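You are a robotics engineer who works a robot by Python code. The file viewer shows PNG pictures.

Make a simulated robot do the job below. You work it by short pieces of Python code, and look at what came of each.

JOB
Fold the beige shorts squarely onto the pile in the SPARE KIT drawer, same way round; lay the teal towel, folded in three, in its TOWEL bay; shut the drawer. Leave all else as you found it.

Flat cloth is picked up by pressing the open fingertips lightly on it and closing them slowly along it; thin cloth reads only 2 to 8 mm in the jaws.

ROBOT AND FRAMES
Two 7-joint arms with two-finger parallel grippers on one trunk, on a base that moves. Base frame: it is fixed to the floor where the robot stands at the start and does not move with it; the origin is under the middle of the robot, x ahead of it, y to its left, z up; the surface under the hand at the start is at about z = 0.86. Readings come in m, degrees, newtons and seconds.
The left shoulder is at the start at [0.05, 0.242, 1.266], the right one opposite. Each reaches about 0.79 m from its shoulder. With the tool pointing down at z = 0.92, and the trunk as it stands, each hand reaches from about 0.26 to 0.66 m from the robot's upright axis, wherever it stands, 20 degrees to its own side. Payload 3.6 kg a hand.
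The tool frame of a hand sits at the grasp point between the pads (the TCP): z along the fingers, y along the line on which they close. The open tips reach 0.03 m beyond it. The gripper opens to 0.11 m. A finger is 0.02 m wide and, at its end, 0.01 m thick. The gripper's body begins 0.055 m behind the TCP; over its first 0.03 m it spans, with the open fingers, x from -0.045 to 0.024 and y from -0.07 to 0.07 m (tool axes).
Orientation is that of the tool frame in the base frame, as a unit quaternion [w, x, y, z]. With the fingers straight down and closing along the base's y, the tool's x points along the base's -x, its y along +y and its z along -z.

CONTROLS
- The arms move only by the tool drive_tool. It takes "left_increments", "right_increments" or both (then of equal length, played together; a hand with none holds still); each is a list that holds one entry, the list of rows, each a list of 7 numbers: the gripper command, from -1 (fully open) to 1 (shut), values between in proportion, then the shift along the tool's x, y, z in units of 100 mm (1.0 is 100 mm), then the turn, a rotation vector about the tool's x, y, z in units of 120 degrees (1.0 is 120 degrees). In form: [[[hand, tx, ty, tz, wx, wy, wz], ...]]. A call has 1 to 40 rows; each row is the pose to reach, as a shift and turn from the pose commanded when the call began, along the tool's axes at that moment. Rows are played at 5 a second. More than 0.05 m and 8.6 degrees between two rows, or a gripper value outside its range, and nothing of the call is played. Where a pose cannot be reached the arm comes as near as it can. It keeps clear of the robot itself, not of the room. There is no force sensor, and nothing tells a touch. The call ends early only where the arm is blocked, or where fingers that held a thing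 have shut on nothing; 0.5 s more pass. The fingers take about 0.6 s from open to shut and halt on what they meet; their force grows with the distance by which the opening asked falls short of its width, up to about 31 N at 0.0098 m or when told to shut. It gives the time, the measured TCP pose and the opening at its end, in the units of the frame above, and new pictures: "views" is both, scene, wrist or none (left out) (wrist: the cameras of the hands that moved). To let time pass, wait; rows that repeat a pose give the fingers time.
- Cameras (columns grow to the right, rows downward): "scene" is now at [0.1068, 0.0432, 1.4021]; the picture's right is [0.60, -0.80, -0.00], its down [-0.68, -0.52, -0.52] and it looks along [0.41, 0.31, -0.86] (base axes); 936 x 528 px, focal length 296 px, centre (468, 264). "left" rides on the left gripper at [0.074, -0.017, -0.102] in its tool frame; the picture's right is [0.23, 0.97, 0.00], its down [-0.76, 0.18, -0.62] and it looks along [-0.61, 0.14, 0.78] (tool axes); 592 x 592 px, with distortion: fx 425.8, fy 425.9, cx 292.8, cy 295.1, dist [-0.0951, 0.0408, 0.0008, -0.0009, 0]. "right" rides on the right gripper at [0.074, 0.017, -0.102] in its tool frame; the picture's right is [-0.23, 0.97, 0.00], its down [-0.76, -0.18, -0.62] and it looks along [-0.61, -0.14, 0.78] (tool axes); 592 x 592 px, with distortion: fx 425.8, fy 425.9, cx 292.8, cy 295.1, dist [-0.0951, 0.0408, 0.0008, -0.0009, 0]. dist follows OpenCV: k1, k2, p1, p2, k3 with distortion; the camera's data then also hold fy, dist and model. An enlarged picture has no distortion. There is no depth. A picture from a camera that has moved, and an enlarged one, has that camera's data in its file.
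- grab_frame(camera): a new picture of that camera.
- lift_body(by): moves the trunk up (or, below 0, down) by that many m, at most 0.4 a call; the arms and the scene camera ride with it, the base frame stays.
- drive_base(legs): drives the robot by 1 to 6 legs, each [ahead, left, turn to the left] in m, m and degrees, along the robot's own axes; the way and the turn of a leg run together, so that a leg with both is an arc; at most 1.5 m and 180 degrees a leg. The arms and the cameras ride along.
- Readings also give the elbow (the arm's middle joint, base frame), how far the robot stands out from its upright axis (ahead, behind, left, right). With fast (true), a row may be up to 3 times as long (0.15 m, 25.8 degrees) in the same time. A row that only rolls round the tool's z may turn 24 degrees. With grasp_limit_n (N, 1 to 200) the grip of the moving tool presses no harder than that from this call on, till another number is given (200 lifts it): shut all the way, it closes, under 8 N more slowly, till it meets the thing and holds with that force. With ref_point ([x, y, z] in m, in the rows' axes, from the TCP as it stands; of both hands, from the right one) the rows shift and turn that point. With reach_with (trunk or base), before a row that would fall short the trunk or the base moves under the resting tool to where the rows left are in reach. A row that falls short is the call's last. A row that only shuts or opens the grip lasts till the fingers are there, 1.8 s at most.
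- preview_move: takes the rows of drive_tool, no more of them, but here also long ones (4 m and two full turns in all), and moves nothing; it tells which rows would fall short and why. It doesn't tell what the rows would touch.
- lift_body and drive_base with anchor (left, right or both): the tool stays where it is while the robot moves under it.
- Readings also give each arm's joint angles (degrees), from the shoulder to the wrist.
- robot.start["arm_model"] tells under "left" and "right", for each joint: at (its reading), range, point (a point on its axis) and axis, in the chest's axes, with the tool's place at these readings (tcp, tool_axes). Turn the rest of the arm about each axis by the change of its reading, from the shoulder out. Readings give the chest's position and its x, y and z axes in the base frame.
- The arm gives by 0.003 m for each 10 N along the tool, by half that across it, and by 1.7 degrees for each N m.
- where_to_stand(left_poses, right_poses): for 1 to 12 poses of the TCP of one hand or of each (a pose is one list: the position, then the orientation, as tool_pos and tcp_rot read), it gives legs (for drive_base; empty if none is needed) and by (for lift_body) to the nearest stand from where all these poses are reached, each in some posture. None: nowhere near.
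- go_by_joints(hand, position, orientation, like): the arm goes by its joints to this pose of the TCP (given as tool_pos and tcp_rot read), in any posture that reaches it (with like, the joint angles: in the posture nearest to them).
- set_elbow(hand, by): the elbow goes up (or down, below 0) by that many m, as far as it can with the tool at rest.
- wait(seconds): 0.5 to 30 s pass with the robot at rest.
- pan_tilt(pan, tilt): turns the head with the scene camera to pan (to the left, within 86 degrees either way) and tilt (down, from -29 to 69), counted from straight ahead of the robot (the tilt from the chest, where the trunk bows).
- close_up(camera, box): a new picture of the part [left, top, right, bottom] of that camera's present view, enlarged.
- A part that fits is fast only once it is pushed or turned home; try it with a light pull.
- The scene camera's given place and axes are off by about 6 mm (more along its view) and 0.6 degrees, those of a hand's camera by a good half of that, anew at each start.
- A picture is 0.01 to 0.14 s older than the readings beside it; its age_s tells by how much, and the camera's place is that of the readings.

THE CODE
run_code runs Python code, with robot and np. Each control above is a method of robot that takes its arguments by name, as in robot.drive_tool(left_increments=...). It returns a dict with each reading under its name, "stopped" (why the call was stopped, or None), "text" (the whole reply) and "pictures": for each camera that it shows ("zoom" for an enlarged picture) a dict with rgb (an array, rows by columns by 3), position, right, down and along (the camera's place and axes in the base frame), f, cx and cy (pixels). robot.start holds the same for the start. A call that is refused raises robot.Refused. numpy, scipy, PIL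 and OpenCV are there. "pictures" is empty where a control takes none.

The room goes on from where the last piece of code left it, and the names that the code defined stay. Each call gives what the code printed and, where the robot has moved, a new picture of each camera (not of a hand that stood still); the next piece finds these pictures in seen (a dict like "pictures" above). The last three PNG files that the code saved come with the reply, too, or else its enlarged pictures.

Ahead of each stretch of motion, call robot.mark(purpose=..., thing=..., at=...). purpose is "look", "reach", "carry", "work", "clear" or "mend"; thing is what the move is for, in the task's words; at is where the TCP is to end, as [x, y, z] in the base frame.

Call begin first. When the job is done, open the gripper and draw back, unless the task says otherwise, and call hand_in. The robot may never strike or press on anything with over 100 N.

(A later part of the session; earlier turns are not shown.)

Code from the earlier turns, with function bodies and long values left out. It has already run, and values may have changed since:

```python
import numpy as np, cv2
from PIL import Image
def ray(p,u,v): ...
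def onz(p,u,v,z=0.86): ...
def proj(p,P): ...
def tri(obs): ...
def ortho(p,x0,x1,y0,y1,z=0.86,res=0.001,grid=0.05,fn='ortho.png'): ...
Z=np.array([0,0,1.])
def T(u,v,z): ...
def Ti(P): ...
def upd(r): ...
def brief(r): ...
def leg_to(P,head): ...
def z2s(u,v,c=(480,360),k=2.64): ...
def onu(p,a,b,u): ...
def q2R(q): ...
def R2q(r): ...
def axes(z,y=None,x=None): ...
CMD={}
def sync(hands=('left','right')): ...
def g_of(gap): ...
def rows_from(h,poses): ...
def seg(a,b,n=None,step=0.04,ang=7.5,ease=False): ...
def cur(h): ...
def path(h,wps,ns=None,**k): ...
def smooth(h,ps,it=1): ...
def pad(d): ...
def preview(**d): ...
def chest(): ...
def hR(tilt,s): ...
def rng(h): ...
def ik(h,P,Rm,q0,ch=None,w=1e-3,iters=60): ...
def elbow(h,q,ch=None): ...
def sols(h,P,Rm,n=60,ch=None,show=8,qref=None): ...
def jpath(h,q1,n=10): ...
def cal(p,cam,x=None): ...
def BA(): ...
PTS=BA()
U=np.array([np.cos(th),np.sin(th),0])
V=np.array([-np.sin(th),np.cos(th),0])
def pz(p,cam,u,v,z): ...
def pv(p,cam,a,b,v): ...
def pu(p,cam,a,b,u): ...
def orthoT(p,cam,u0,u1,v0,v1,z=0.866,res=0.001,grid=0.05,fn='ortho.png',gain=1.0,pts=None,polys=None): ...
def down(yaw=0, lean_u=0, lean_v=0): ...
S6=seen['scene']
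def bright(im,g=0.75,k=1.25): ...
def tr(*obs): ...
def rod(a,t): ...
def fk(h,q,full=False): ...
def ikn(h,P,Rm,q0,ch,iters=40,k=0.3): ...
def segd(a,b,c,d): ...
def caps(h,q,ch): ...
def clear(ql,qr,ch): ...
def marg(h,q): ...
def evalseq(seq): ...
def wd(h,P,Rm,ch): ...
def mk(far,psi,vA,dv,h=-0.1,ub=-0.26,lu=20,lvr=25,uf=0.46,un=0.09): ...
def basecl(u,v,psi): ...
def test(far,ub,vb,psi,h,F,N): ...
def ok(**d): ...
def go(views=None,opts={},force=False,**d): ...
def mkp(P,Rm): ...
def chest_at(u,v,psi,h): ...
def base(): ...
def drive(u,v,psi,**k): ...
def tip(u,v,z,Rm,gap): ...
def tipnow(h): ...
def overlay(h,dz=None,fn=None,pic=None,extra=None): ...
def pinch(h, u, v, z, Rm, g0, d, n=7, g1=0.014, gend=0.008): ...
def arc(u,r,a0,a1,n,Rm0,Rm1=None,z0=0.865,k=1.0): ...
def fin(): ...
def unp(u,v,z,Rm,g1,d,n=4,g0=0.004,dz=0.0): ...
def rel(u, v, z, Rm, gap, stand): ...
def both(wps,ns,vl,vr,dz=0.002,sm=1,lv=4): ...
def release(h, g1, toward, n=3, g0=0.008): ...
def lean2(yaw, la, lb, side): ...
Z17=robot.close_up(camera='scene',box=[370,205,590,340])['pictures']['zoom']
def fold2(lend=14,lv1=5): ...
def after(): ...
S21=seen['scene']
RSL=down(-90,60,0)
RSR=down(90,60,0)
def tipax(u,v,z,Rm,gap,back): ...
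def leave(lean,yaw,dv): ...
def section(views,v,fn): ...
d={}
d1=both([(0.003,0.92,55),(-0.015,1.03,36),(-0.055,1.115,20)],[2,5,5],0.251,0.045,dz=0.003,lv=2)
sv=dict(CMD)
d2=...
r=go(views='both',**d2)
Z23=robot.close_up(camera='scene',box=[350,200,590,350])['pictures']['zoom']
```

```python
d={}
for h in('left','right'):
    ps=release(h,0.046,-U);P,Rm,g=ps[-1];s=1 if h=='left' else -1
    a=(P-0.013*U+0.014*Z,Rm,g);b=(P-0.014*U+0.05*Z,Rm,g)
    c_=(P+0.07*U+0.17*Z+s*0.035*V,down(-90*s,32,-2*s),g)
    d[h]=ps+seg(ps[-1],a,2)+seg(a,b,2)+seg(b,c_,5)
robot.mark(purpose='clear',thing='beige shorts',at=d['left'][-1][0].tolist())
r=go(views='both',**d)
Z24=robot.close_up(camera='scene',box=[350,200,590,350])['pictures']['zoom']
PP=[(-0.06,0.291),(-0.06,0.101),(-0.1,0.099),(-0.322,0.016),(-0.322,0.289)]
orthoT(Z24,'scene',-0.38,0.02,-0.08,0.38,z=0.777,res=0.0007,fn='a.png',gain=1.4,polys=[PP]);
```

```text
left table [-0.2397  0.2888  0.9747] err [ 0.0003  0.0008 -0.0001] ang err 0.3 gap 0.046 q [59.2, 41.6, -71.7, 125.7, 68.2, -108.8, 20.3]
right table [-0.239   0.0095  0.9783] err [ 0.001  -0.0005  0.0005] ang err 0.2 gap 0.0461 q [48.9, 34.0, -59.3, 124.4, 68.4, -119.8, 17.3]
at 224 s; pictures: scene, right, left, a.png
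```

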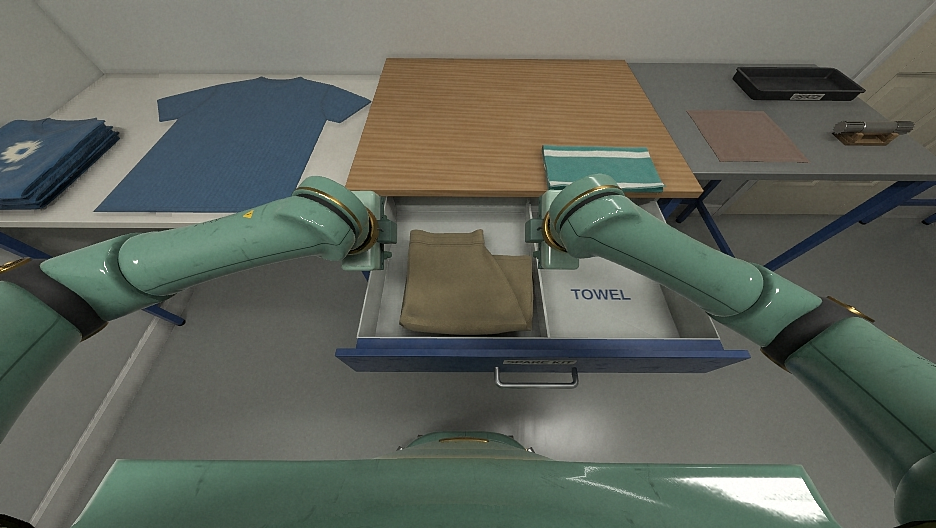

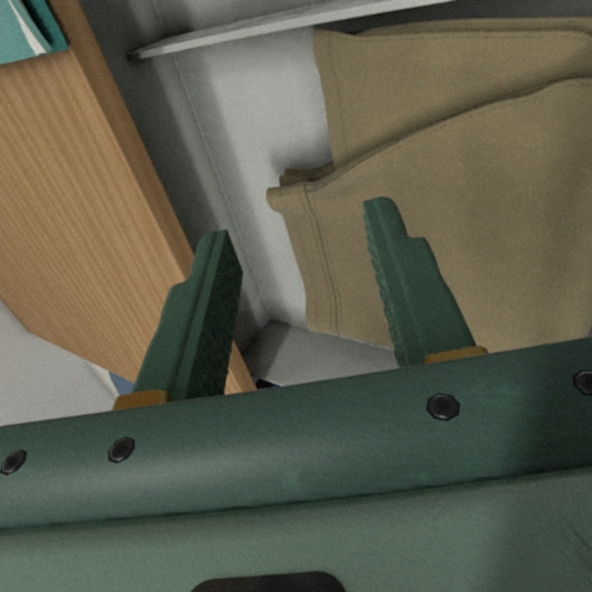

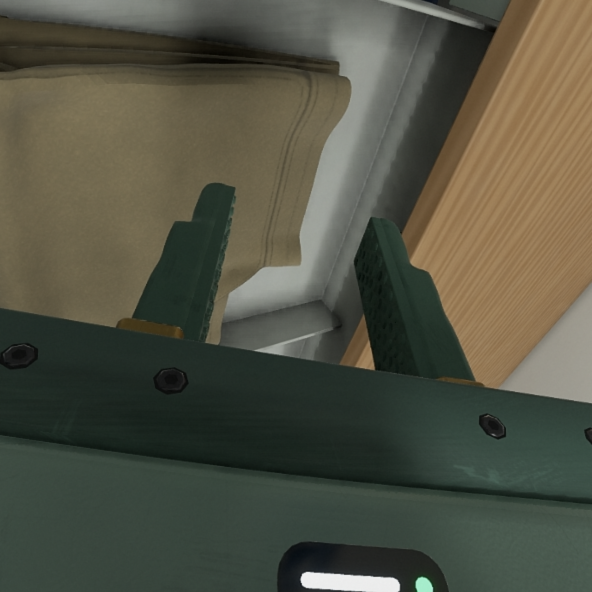

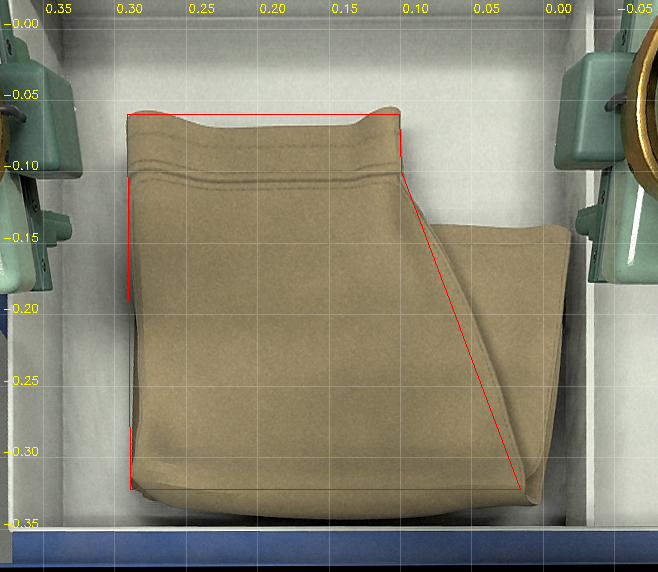

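```python
S24=seen['scene']
print('label',tr(('scene',S6,539,297),('scene',S21,583,247),('scene',S24,570,289))[0],'(first view at another opening)')
print('label T',tr(('scene',S21,583,247.5),('scene',S24,570,289.5)),'L',tr(('scene',S21,653,259),('scene',S24,631,300)))
print('waist loops',tr(('scene',S24,482,230),('right',seen['right'],270,192),('left',seen['left'],300,263)),tr(('scene',S24,413,230),('left',seen['left'],349,84)))
st=(-0.69,-0.195,0)
RTL=down(-90,50,0);RTR=down(90,50,0)
pl=path('left',[rel(-0.075,-0.10,0.935,RTL,0.07,st)],ns=[6],ease=True)
pr=path('right',[rel(-0.075,-0.303,0.938,RTR,0.07,st)],ns=[6],ease=True)
robot.mark(purpose='reach',thing='teal towel',at=tip(0.0,-0.10,0.865,RTL,0.07)[0].tolist())
go(left=pl,right=pr)
r=drive(*st);print(tipnow('left'),tipnow('right'))
```

```text
label [-0.2714 -0.0738  0.8429] (first view at another opening)
label T (array([-0.2064, -0.1193,  0.7252]), array([0.0004, 0.0004])) L (array([-0.2347, -0.2648,  0.7256]), array([0., 0.]))
waist loops (array([-0.0528,  0.104 ,  0.7725]), array([0.0018, 0.0018, 0.0025])) (array([-0.0488,  0.2883,  0.7636]), array([0.0005, 0.0005]))
left table [-0.0998  0.2362  0.9537] err [ 0.0005  0.0004 -0.0006] ang err 0.2 gap 0.07 q [61.1, 25.0, -75.0, 94.8, 36.9, -85.7, 7.2]
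right table [-0.1003  0.0334  0.9572] err [ 0.0008  0.0006 -0.0001] ang err 0.1 gap 0.0701 q [54.1, 24.2, -64.7, 96.0, 34.4, -87.3, -0.3]
stopped None | time_s 228.6 | left_tool_pos [0.1442, 0.0904, 0.9539] | left_tcp_rot [0.27, 0.58, 0.696, 0.326] | left_finger_gap 0.07 | right_tool_pos [0.1809, -0.1092, 0.9575] | right_tcp_rot [-0.324, 0.697, -0.579, 0.271] | right_finger_gap 0.0701 | robot x, y, heading [-0.4203, -0.1129, 10.6] | chest position [-0.3858, -0.1057, 1.2467] | trunk travel left (down, up) [-0.36, 0.403] | 
left table [-0.0972 -0.0979  0.9539] q [61.2, 24.9, -75.0, 94.7, 37.0, -85.7, 7.1] elbow [-0.3869  0.1534  1.0839]
right table [-0.0979 -0.3008  0.9575] q [54.1, 24.2, -64.7, 96.0, 34.5, -87.3, -0.3] elbow [-0.4061 -0.54    1.058 ]
base [-0.6895 -0.1937 -0.0209]
[-0.0741 -0.0979  0.9347] [-0.0749 -0.3009  0.9382]
at 229 s; pictures: scene, right, left
```

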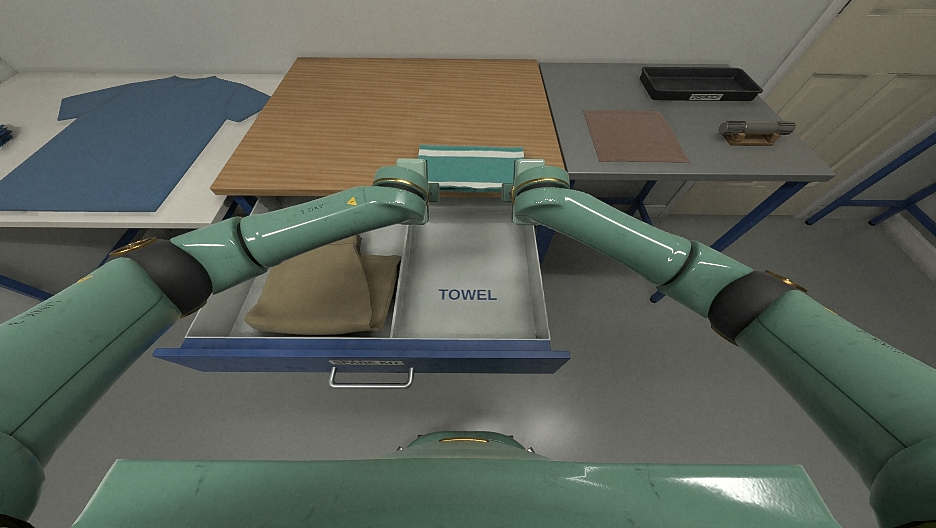

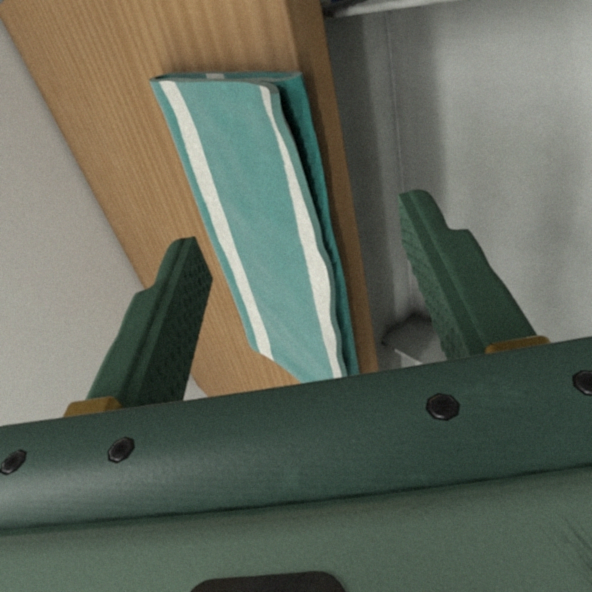

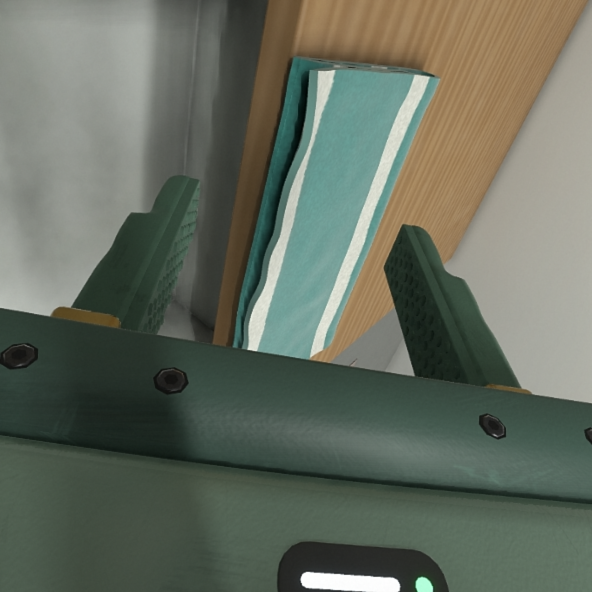

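```python
L25=seen['left'];R25=seen['right'];S25=seen['scene']
Z25=robot.close_up(camera='scene',box=[400,130,540,210])['pictures']['zoom']
section([('left',L25),('scene',Z25),('scene',Z17)],-0.10,'a.png')
section([('right',R25),('scene',Z25),('scene',Z17)],-0.285,'b.png')
print(pz(L25,'left',294,57,0.868),pz(R25,'right',302,73,0.868))
```

```text
[-0.0034 -0.0576  0.868 ] [-0.0057 -0.3361  0.868 ]
at 229 s; pictures: a.png, b.png
```

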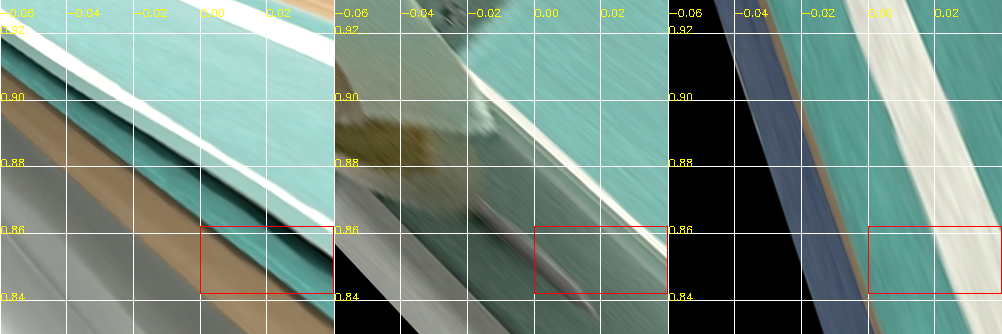

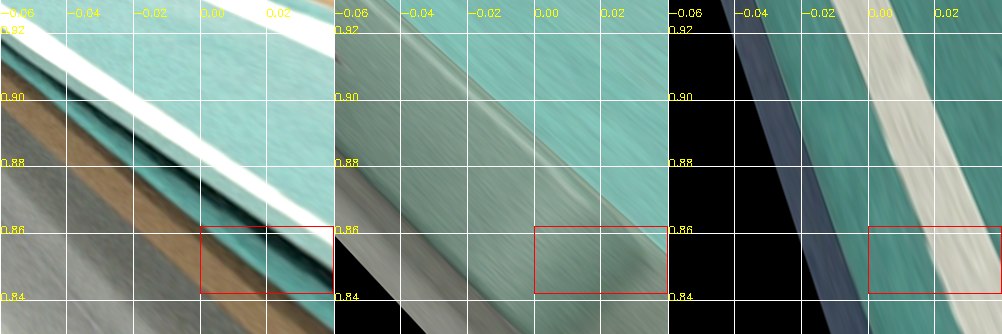

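```python
yu=np.array([np.cos(np.radians(50)),np.sin(np.radians(50))])
def cu(u,z,v,Rm,g,shut=False):
    c=np.array([u,z])-yu*g/2;return tip(c[0],v,c[1],Rm,None if shut else g)
d={}
for h,v,Rm,dz in(('left',-0.098,RTL,0),('right',-0.30,RTR,0.003)):
    d[h]=smooth(h,path(h,[cu(0.022,0.915+dz,v,Rm,0.07),cu(0.031,0.8685+dz,v,Rm,0.07)],ns=[4,4]))
r=go(**d)
d={}
for h,v,Rm,dz in(('left',-0.098,RTL,0),('right',-0.30,RTR,0.003)):
    d[h]=[cu(0.031-0.028*t,0.8685+dz,v,Rm,0.07-0.024*t) for t in np.arange(1,7)/6]
r=go(views='both',**d)
```

```text
left table [-0.0147 -0.0989  0.8625] err [-0.0003 -0.0009  0.0015] ang err 0.5 gap 0.0703 q [62.0, 10.7, -79.5, 54.7, 25.1, -53.3, -4.1]
right table [-0.0147 -0.3     0.8659] err [-0.0002 -0.      0.0019] ang err 0.5 gap 0.0706 q [58.0, 11.2, -70.2, 56.4, 22.1, -54.5, -10.4]
left table [-0.0347 -0.0988  0.8714] err [ 0.0001 -0.0008  0.0012] ang err 0.4 gap 0.0462 q [60.4, 14.6, -78.2, 64.6, 25.6, -60.1, -1.4]
right table [-0.034  -0.2999  0.8748] err [0.0008 0.0001 0.0016] ang err 0.3 gap 0.0472 q [55.8, 14.8, -68.9, 65.9, 22.9, -60.7, -8.2]
at 232 s; pictures: scene, right, left
```

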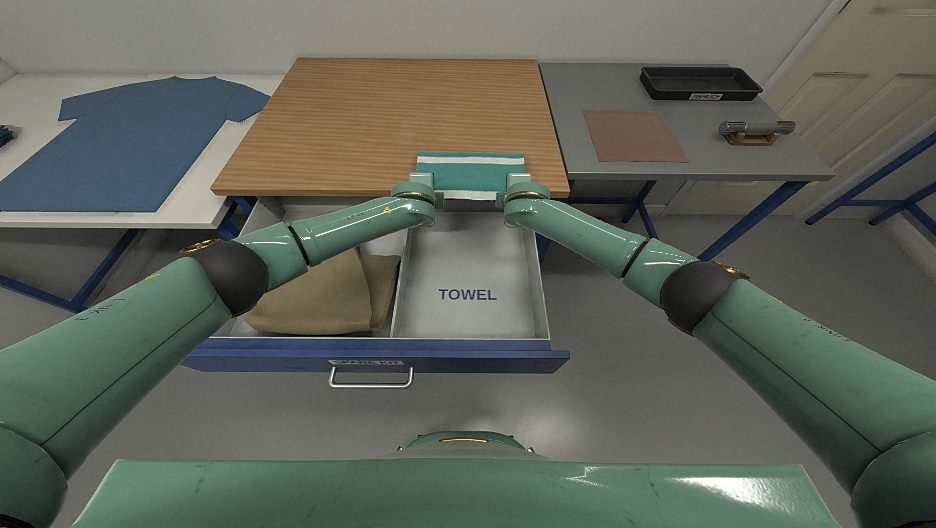

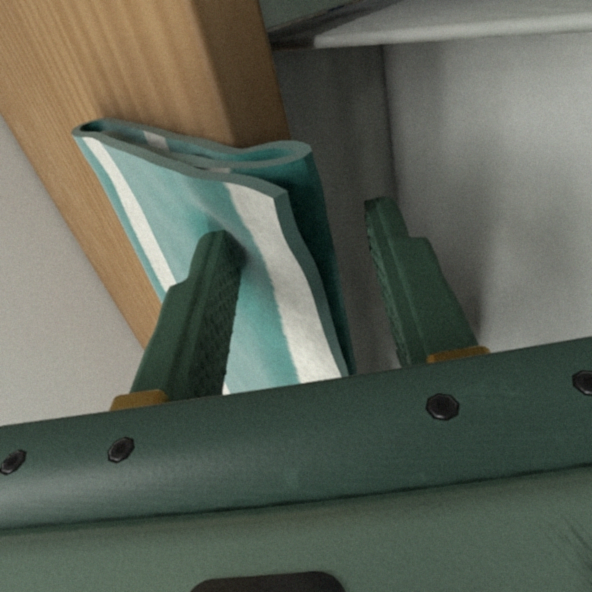

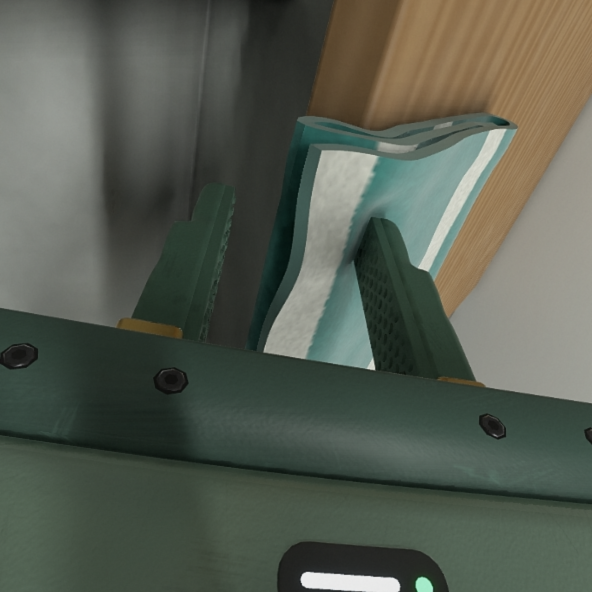

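```python
d={}
for h,v,Rm,dz in(('left',-0.098,RTL,0),('right',-0.30,RTR,0.003)):
    d[h]=[cu(0.003,0.869+dz,v,Rm,0.037),cu(0.003,0.870+dz,v,Rm,0.028),cu(0.003,0.872+dz,v,Rm,0.019),cu(0.003,0.874+dz,v,Rm,0.011,True),cu(0.003,0.874+dz,v,Rm,0.011,True)]
r=go(**d);print(tipnow('left'),tipnow('right'))
```

```text
left table [-0.0241 -0.0991  0.89  ] err [-0.0006 -0.0011  0.0009] ang err 0.2 gap 0.0088 q [63.3, 14.5, -78.9, 64.1, 29.4, -60.8, -2.4]
right table [-0.0256 -0.2995  0.892 ] err [-0.0021  0.0005 -0.0001] ang err 0.3 gap 0.0086 q [57.6, 14.7, -68.1, 65.9, 25.8, -61.9, -10.2]
[-0.0011 -0.0991  0.8707] [-0.0026 -0.2994  0.8728]
at 234 s; pictures: scene, right, left
```

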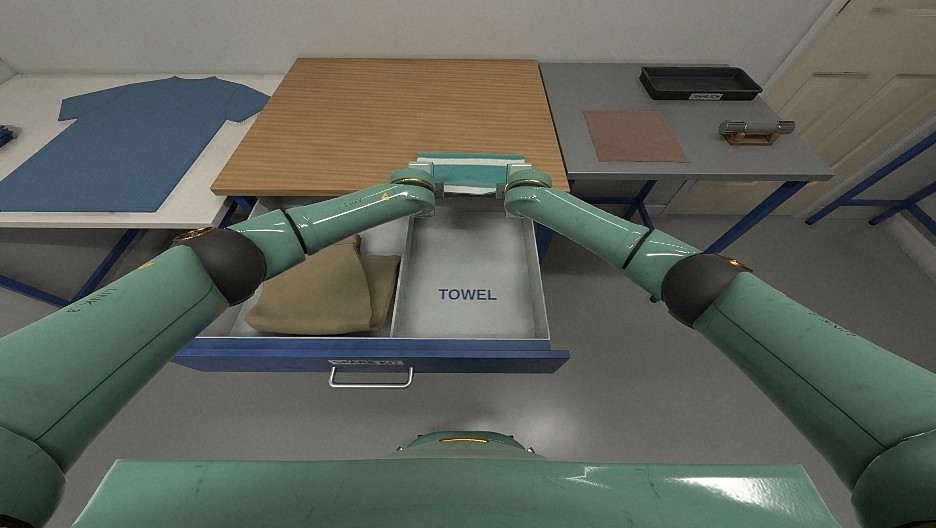

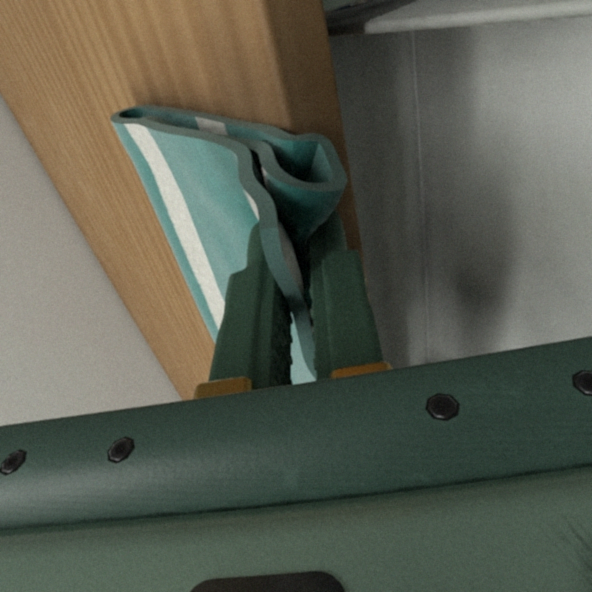

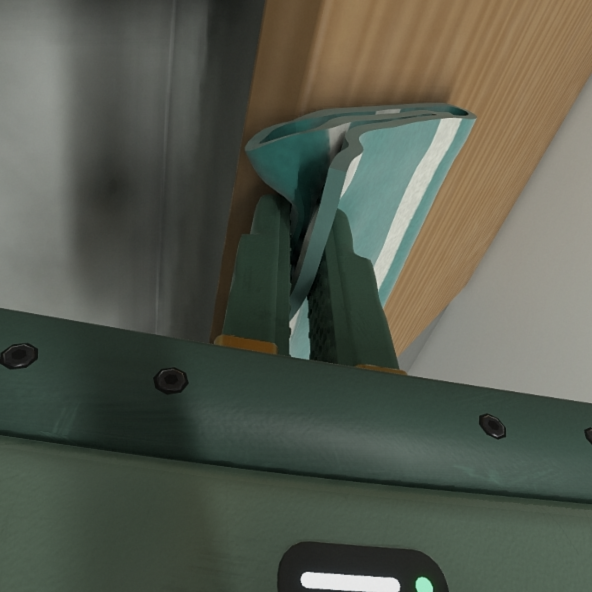

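```python
robot.mark(purpose='carry',thing='teal towel',at=T(-0.233,-0.09,0.774).tolist())
d1=both([(-0.006,0.91,48),(-0.03,0.975,38),(-0.075,0.985,30),(-0.085,0.93,28)],[2,3,3,3],-0.091,-0.293,dz=0.003,lv=2)
r=go(**d1);print(tipnow('left'),tipnow('right'))
```

```text
left table [-0.0986 -0.0911  0.9565] err [ 0.0004 -0.001   0.    ] ang err 0.2 gap 0.0086 q [68.9, 23.3, -72.7, 85.6, 69.5, -92.2, -2.7]
right table [-0.099  -0.2944  0.9589] err [ 0.0001 -0.0005 -0.0006] ang err 0.2 gap 0.0078 q [61.4, 19.5, -60.7, 85.4, 65.2, -99.7, -6.5]
[-0.0845 -0.0921  0.9301] [-0.0849 -0.2935  0.9325]
at 237 s; pictures: scene, right, left
```

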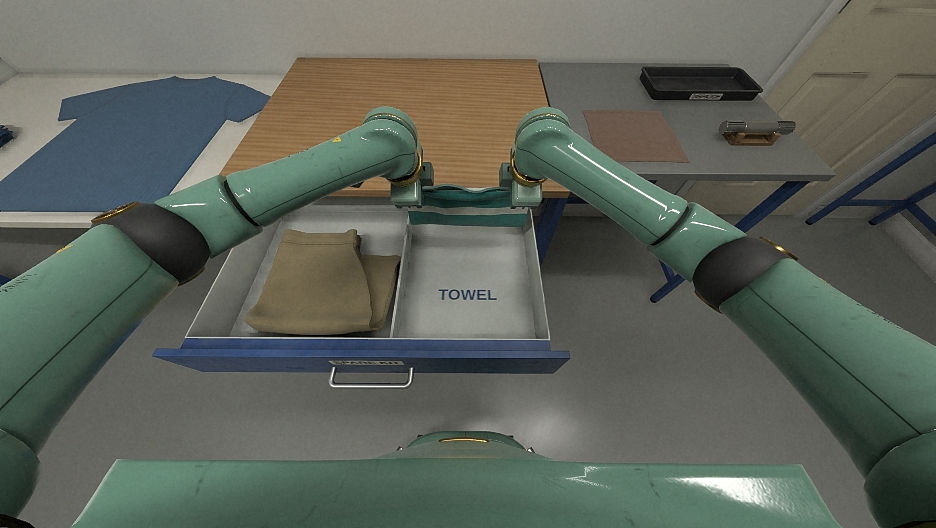

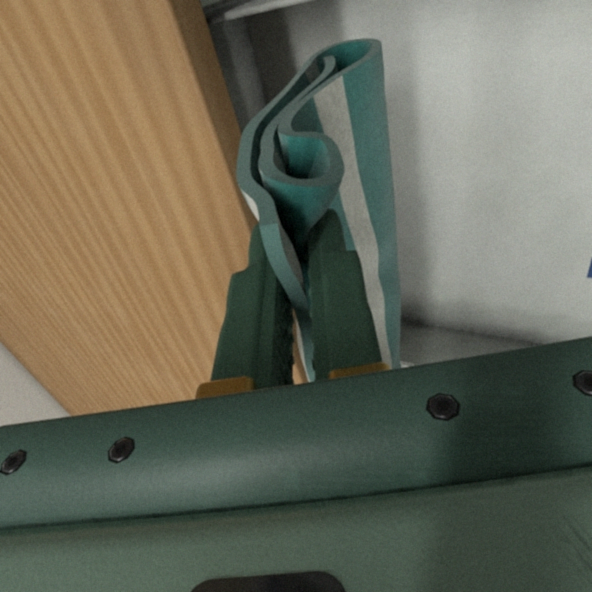

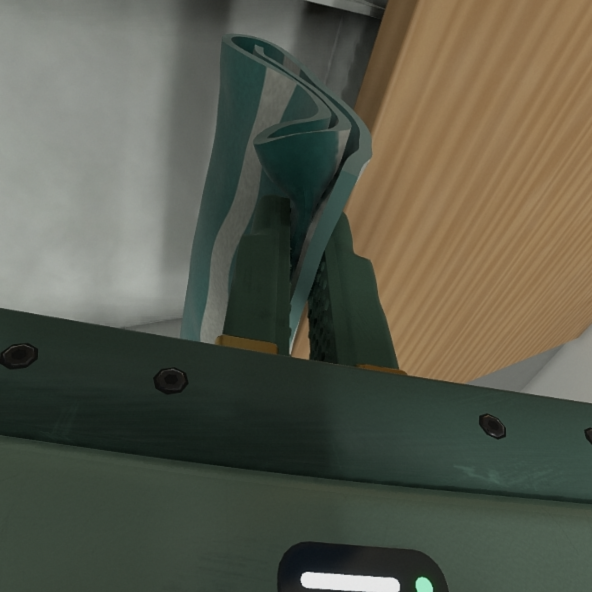

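```python
d2=both([(-0.088,0.868,28),(-0.135,0.83,27),(-0.20,0.775,22),(-0.228,0.749,18)],[3,3,5,3],-0.09,-0.292,dz=0.003,lv=1)
r=go(**d2);print(tipnow('left'),tipnow('right'))
```

```text
left table [-0.2373 -0.0902  0.778 ] err [-0.0001 -0.0007  0.0005] ang err 0.3 gap 0.0086 q [49.7, 26.2, -81.9, 90.9, 55.6, -83.5, 4.7]
right table [-0.2378 -0.2931  0.7803] err [-0.0006 -0.0006 -0.0002] ang err 0.3 gap 0.0076 q [41.7, 23.6, -70.4, 90.9, 52.3, -89.1, -0.1]
[-0.2281 -0.0908  0.7495] [-0.2285 -0.2925  0.7518]
at 242 s; pictures: scene, right, left
```

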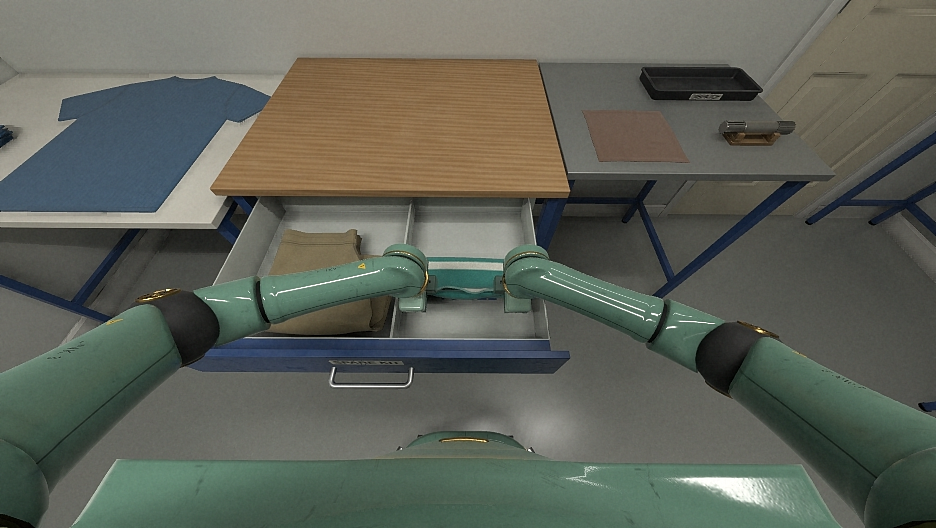

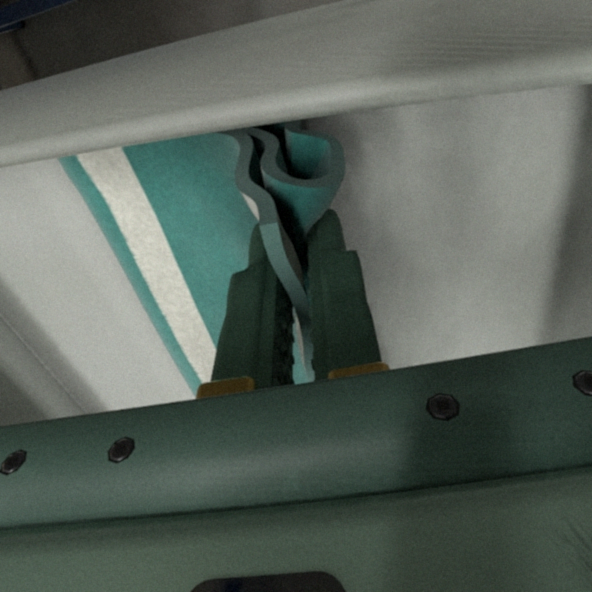

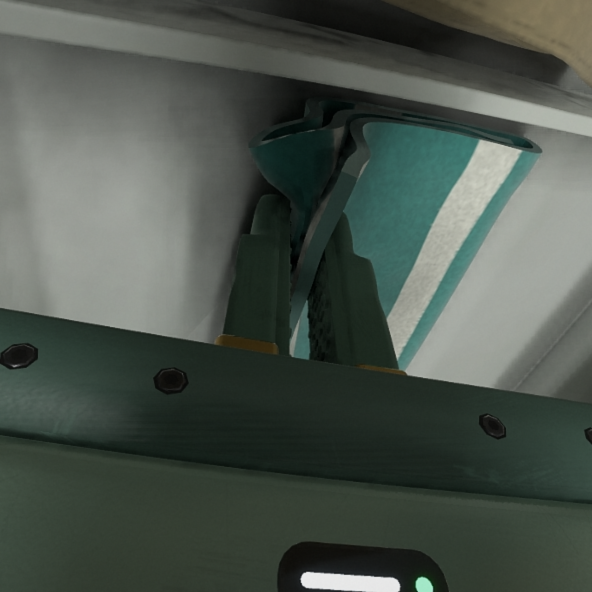

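```python
d={}
for h,v,dz in(('left',-0.09,0),('right',-0.292,0.003)):
    s=1 if h=='left' else -1
    ps=release(h,0.046,-U,g0=0.009)
    a=tip(-0.270,v,0.749+dz,down(-90*s,7,-s),0.046);b=tip(-0.272,v,0.80+dz,down(-90*s,7,-s),0.046)
    c_=tip(-0.25,v+s*0.06,0.95,down(-90*s,25,-2*s),0.046)
    d[h]=ps+seg(ps[-1],a,3)+seg(a,b,2)+seg(b,c_,5)
robot.mark(purpose='clear',thing='teal towel',at=d['left'][-1][0].tolist())
r=go(views='both',**d)
Z26=robot.close_up(camera='scene',box=[380,220,570,340])['pictures']['zoom']
orthoT(Z26,'scene',-0.38,0.02,-0.4,0.02,z=0.74,res=0.0007,fn='a.png',gain=1.3);Image.fromarray(bright(Z26['rgb'])).save('b.png')
```

```text
left table [-0.2628 -0.0293  0.9775] err [-0.0001 -0.0002  0.0003] ang err 0.1 gap 0.0456 q [64.0, 46.0, -74.7, 128.4, 78.8, -108.7, 21.7]
right table [-0.2626 -0.3537  0.9769] err [ 0.     -0.0007 -0.0003] ang err 0.2 gap 0.0456 q [52.8, 41.7, -62.1, 128.0, 79.3, -118.0, 19.8]
at 245 s; pictures: scene, right, left, a.png, b.png
```

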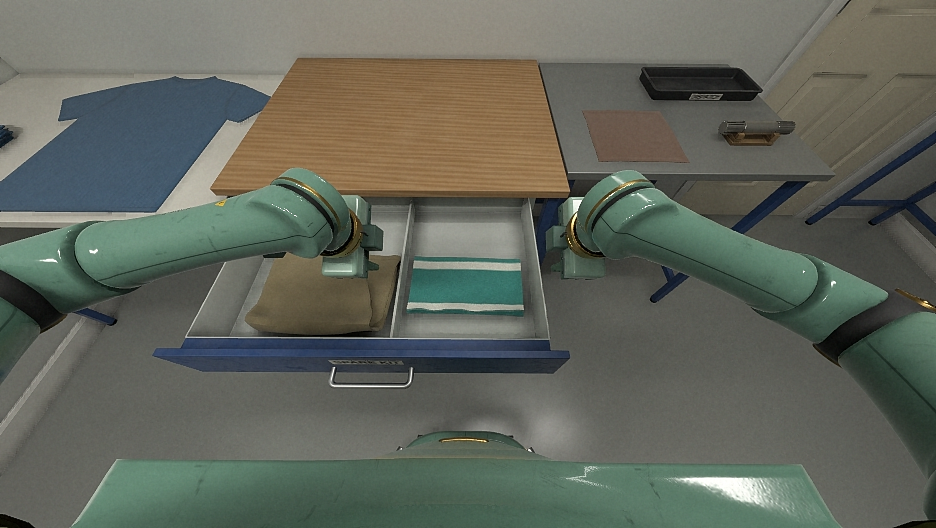

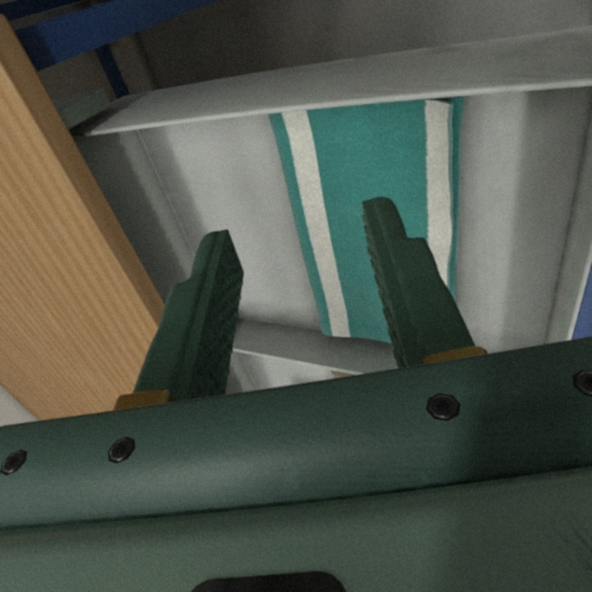

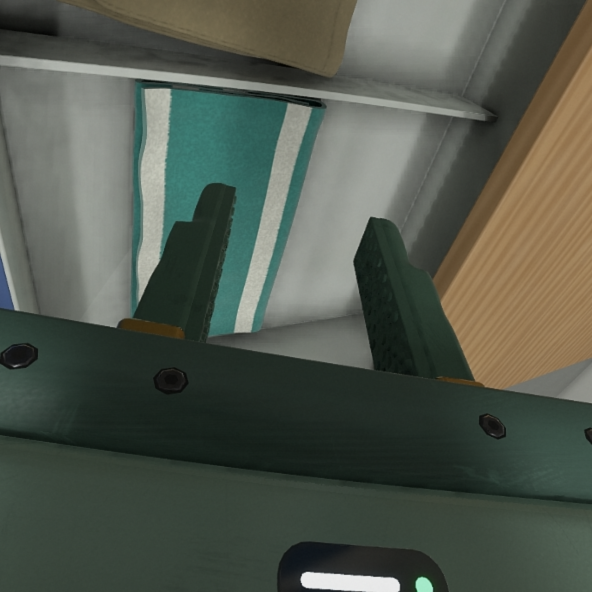

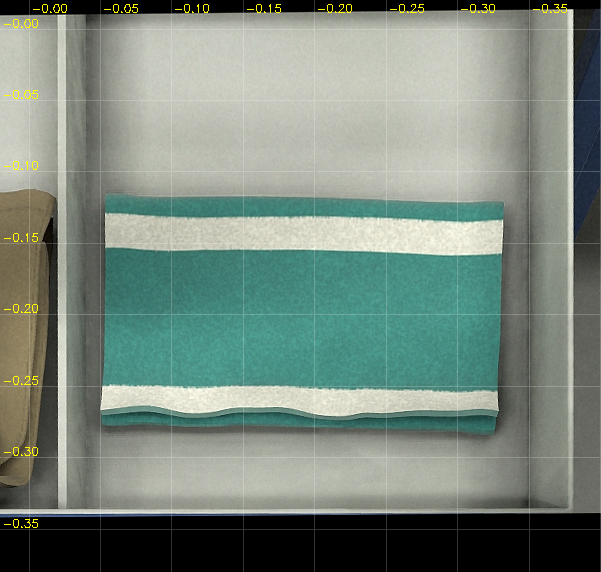

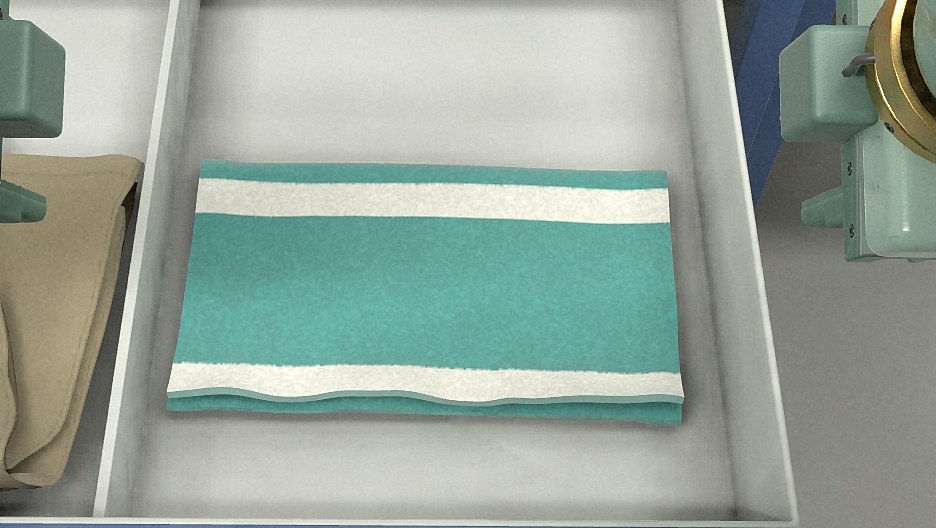

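```python
S26=seen['scene']
print('panel now',pz(S26,'scene',468,359,0.838),'bar',pz(S26,'scene',370,385,0.756))
print('shorts front top',tr(('scene',S24,482,230),('scene',S25,357,229)))
def push(u,l,v=0.12,z=0.80):
    a=np.radians(l);Rm=down(-90,l,0)
    return tip(u-0.01*np.cos(a),v,z-0.01*np.sin(a),Rm,None)
UP=0.0072-0.413
p_in=smooth('left',path('left',[push(-0.40,15,0.10,0.93),push(UP-0.03,18,z=0.875),push(UP-0.018,20)],ns=[6,2,3]))
p_push=[];n=22
for i in range(1,n+1):
    s=i/n;s=0.5*s+0.5*(3*s*s-2*s**3)
    p_push.append(push(UP-0.018+(-0.003-UP+0.018)*s,20+35*s))
print(ok(left=p_in+p_push+[push(0.009,55)]))
print([np.round(Ti(p[0]+0.03*p[1].apply([0,0,1])),3) for p in p_in])
```

```text
panel now [-0.4084 -0.196   0.838 ] bar [-0.4394  0.0001  0.756 ]
shorts front top (array([-0.0513,  0.1023,  0.7706]), array([0.0008, 0.0008]))
left hand would fall short: row 4, 5, 6, 7, 8, 9, 10 (row 4: joint 4 at its end (1 is at the shoulder); short by 0.02 m and 1.0 degrees; another posture of the arm reaches the last pose; with reach_with the robot looks for a place from which the rows are in reach)
False
[array([-0.277, -0.008,  0.946]), array([-0.303,  0.013,  0.942]), array([-0.33 ,  0.035,  0.939]), array([-0.356,  0.057,  0.935]), array([-0.383,  0.078,  0.931]), array([-0.408,  0.097,  0.921]), array([-0.427,  0.11 ,  0.9  ]), array([-0.44 ,  0.118,  0.873]), array([-0.441,  0.12 ,  0.847]), array([-0.437,  0.12 ,  0.822]), array([-0.433,  0.12 ,  0.797])]
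at 245 s; pictures: scene
```

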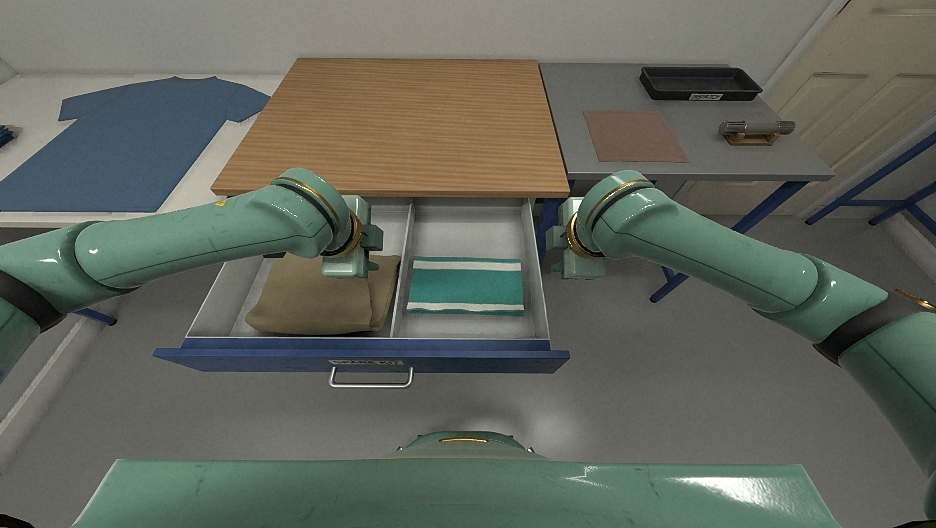

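```python
p_in=smooth('left',path('left',[push(-0.34,4,0.08,0.885),push(-0.415,0,0.115,0.872),push(UP-0.032,0,z=0.85),push(UP-0.02,16)],ns=[5,2,2,3]))
p_push=[];n=22
for i in range(1,n+1):
    s=i/n;s=0.5*s+0.5*(3*s*s-2*s**3)
    p_push.append(push(UP-0.02+(-0.003-UP+0.02)*s,16+39*s))
print(ok(left=p_in+p_push+[push(0.009,55)]))
print([np.round(Ti(p[0]+0.03*p[1].apply([0,0,1])),3) for p in p_in])
```

```text
True
[array([-0.27 , -0.008,  0.937]), array([-0.29 ,  0.014,  0.923]), array([-0.31 ,  0.036,  0.91 ]), array([-0.33 ,  0.058,  0.897]), array([-0.355,  0.079,  0.886]), array([-0.387,  0.098,  0.878]), array([-0.419,  0.111,  0.871]), array([-0.436,  0.118,  0.861]), array([-0.445,  0.119,  0.848]), array([-0.444,  0.12 ,  0.832]), array([-0.44 ,  0.12 ,  0.815]), array([-0.435,  0.12 ,  0.797])]
at 245 s; pictures: scene
```

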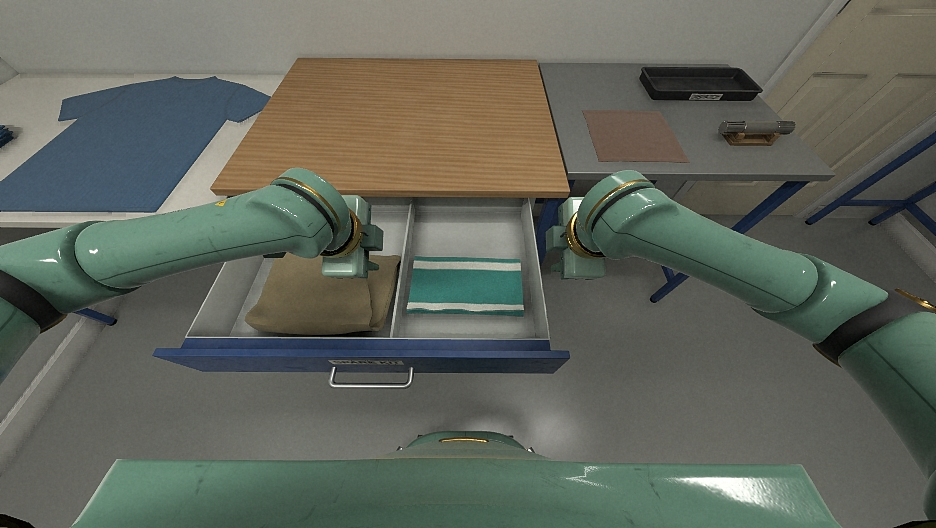

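```python
robot.mark(purpose='reach',thing='SPARE KIT drawer',at=p_in[-1][0].tolist())
r=go(left=p_in)
robot.mark(purpose='work',thing='SPARE KIT drawer',at=push(0.009,55)[0].tolist())
r=go(left=p_push);print(tipnow('left'))
```

```text
left table [-0.4434  0.1201  0.8256] err [ 0.0003  0.0001 -0.0005] ang err 0.1 gap 0.0 q [30.8, 77.8, -84.4, 135.3, 36.0, -69.3, 9.1]
left table [-0.0335  0.1195  0.8091] err [-0.0002 -0.0005  0.0001] ang err 0.1 gap 0.0 q [51.5, 33.7, -72.6, 56.7, 7.6, -25.5, -9.0]
[-0.0089  0.1195  0.7919]
at 252 s; pictures: scene, left
```

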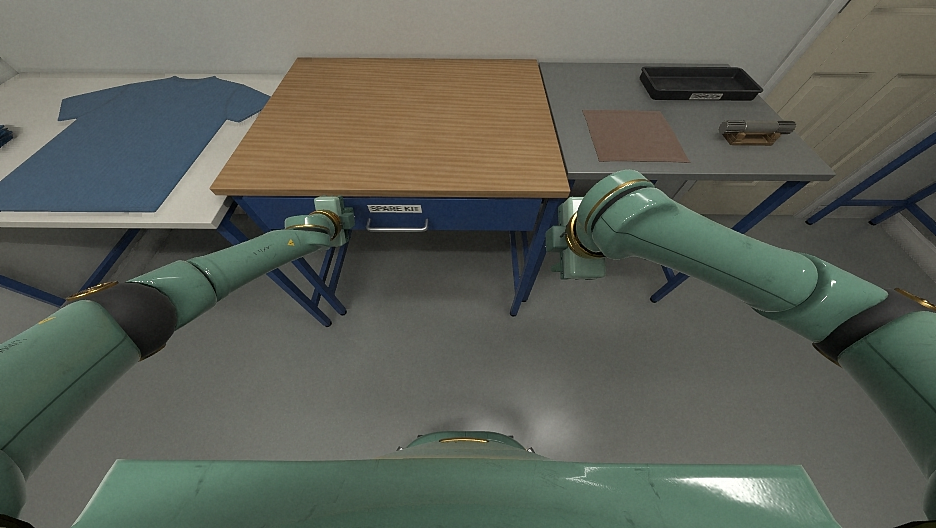

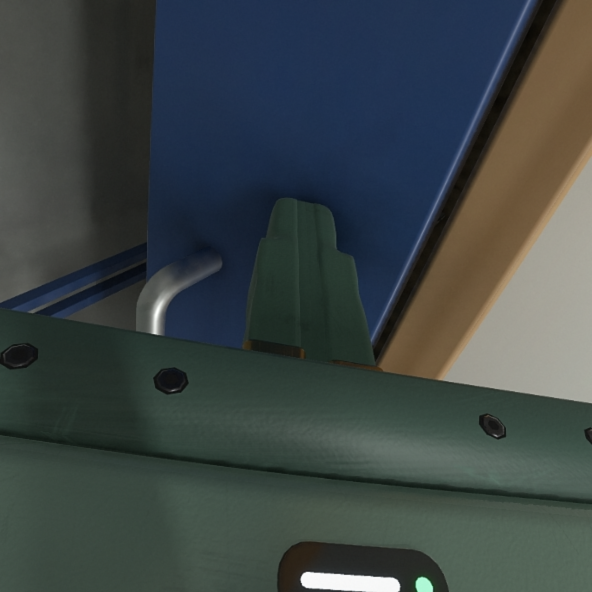

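```python
r=go(left=path('left',[push(0.0125,55)],ns=[4]));print(tipnow('left'))
Z27=robot.close_up(camera='scene',box=[340,185,460,250])['pictures']['zoom']
```

```text
left table [-0.0196  0.1196  0.8094] err [-0.0018 -0.0004  0.0004] ang err 0.1 gap 0.0 q [54.1, 30.9, -74.7, 50.7, 9.7, -22.3, -11.2]
[0.0049 0.1197 0.7921]
at 254 s; pictures: scene, left, 274_zoom.png
```

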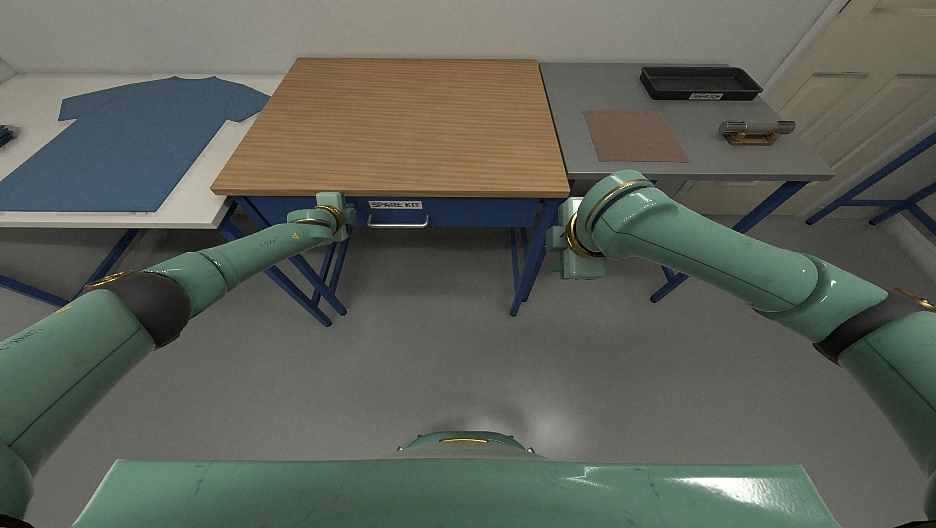

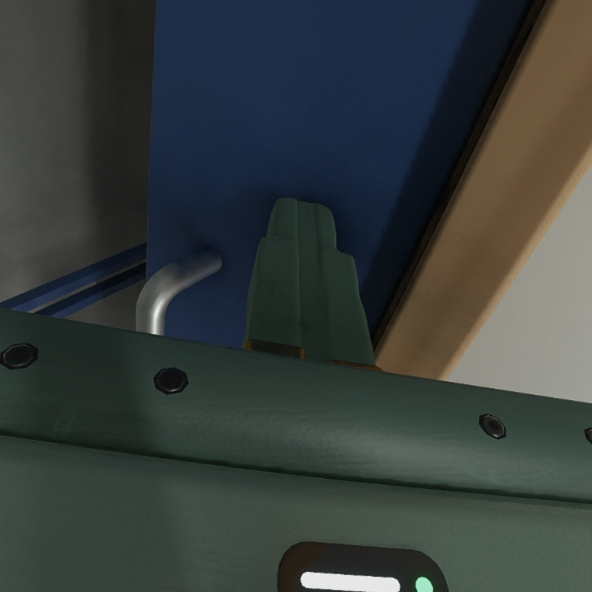

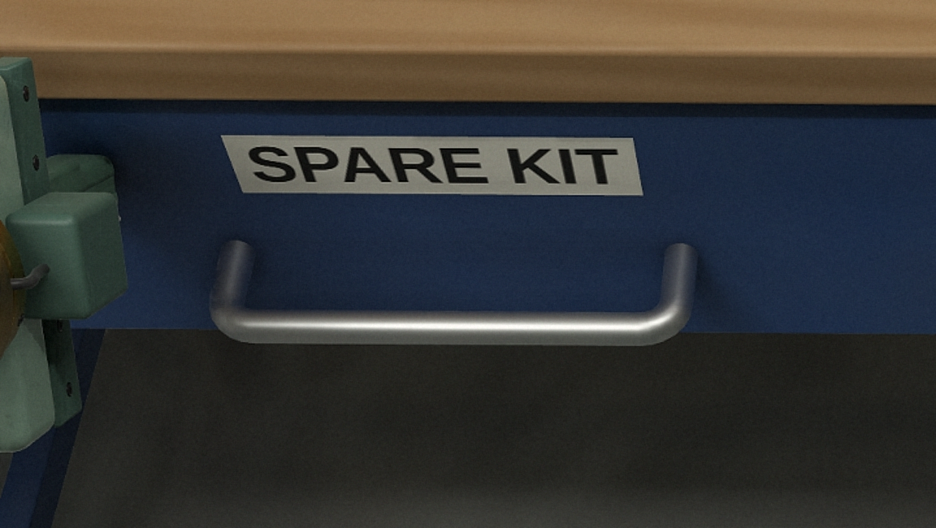

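```python
pl=smooth('left',path('left',[push(-0.05,52,z=0.83),tip(-0.22,0.10,0.95,down(-90,28,0),0.11)],ns=[2,7]))
pr=path('right',[(CMD['right'][0],CMD['right'][1],-1.0)],ns=[9])
robot.mark(purpose='clear',thing='SPARE KIT drawer',at=pl[-1][0].tolist())
r=go(left=pl,right=pr,views='both')
Z28=robot.close_up(camera='scene',box=[340,185,460,250])['pictures']['zoom']
print('label corners now',pz(Z27,'scene',244,192,0.788),pz(Z27,'scene',643,195,0.7865),'at start',Ti(PTS['LBL']),Ti(PTS['LBR']))
print('change since the press',np.abs(cv2.phaseCorrelate(Z27['rgb'][110:360,200:720].mean(2),Z28['rgb'][110:360,200:720].mean(2))[0]))
```

```text
left table [-0.2338  0.0998  0.9762] err [ 0.0003 -0.0002 -0.0003] ang err 0.4 gap 0.1099 q [64.8, 67.3, -75.3, 124.9, 71.7, -83.4, -3.8]
right table [-0.2627 -0.3531  0.9768] err [-0.0001 -0.0002 -0.0004] ang err 0.2 gap 0.1094 q [52.8, 41.7, -62.2, 128.0, 79.1, -118.0, 19.8]
label corners now [0.0084 0.07   0.788 ] [ 0.0099 -0.0693  0.7865] at start [0.0072 0.0698 0.788 ] [ 0.0083 -0.0701  0.7865]
change since the press [0.4823 1.8519]
at 256 s; pictures: scene, right, left, 278_zoom.png
```

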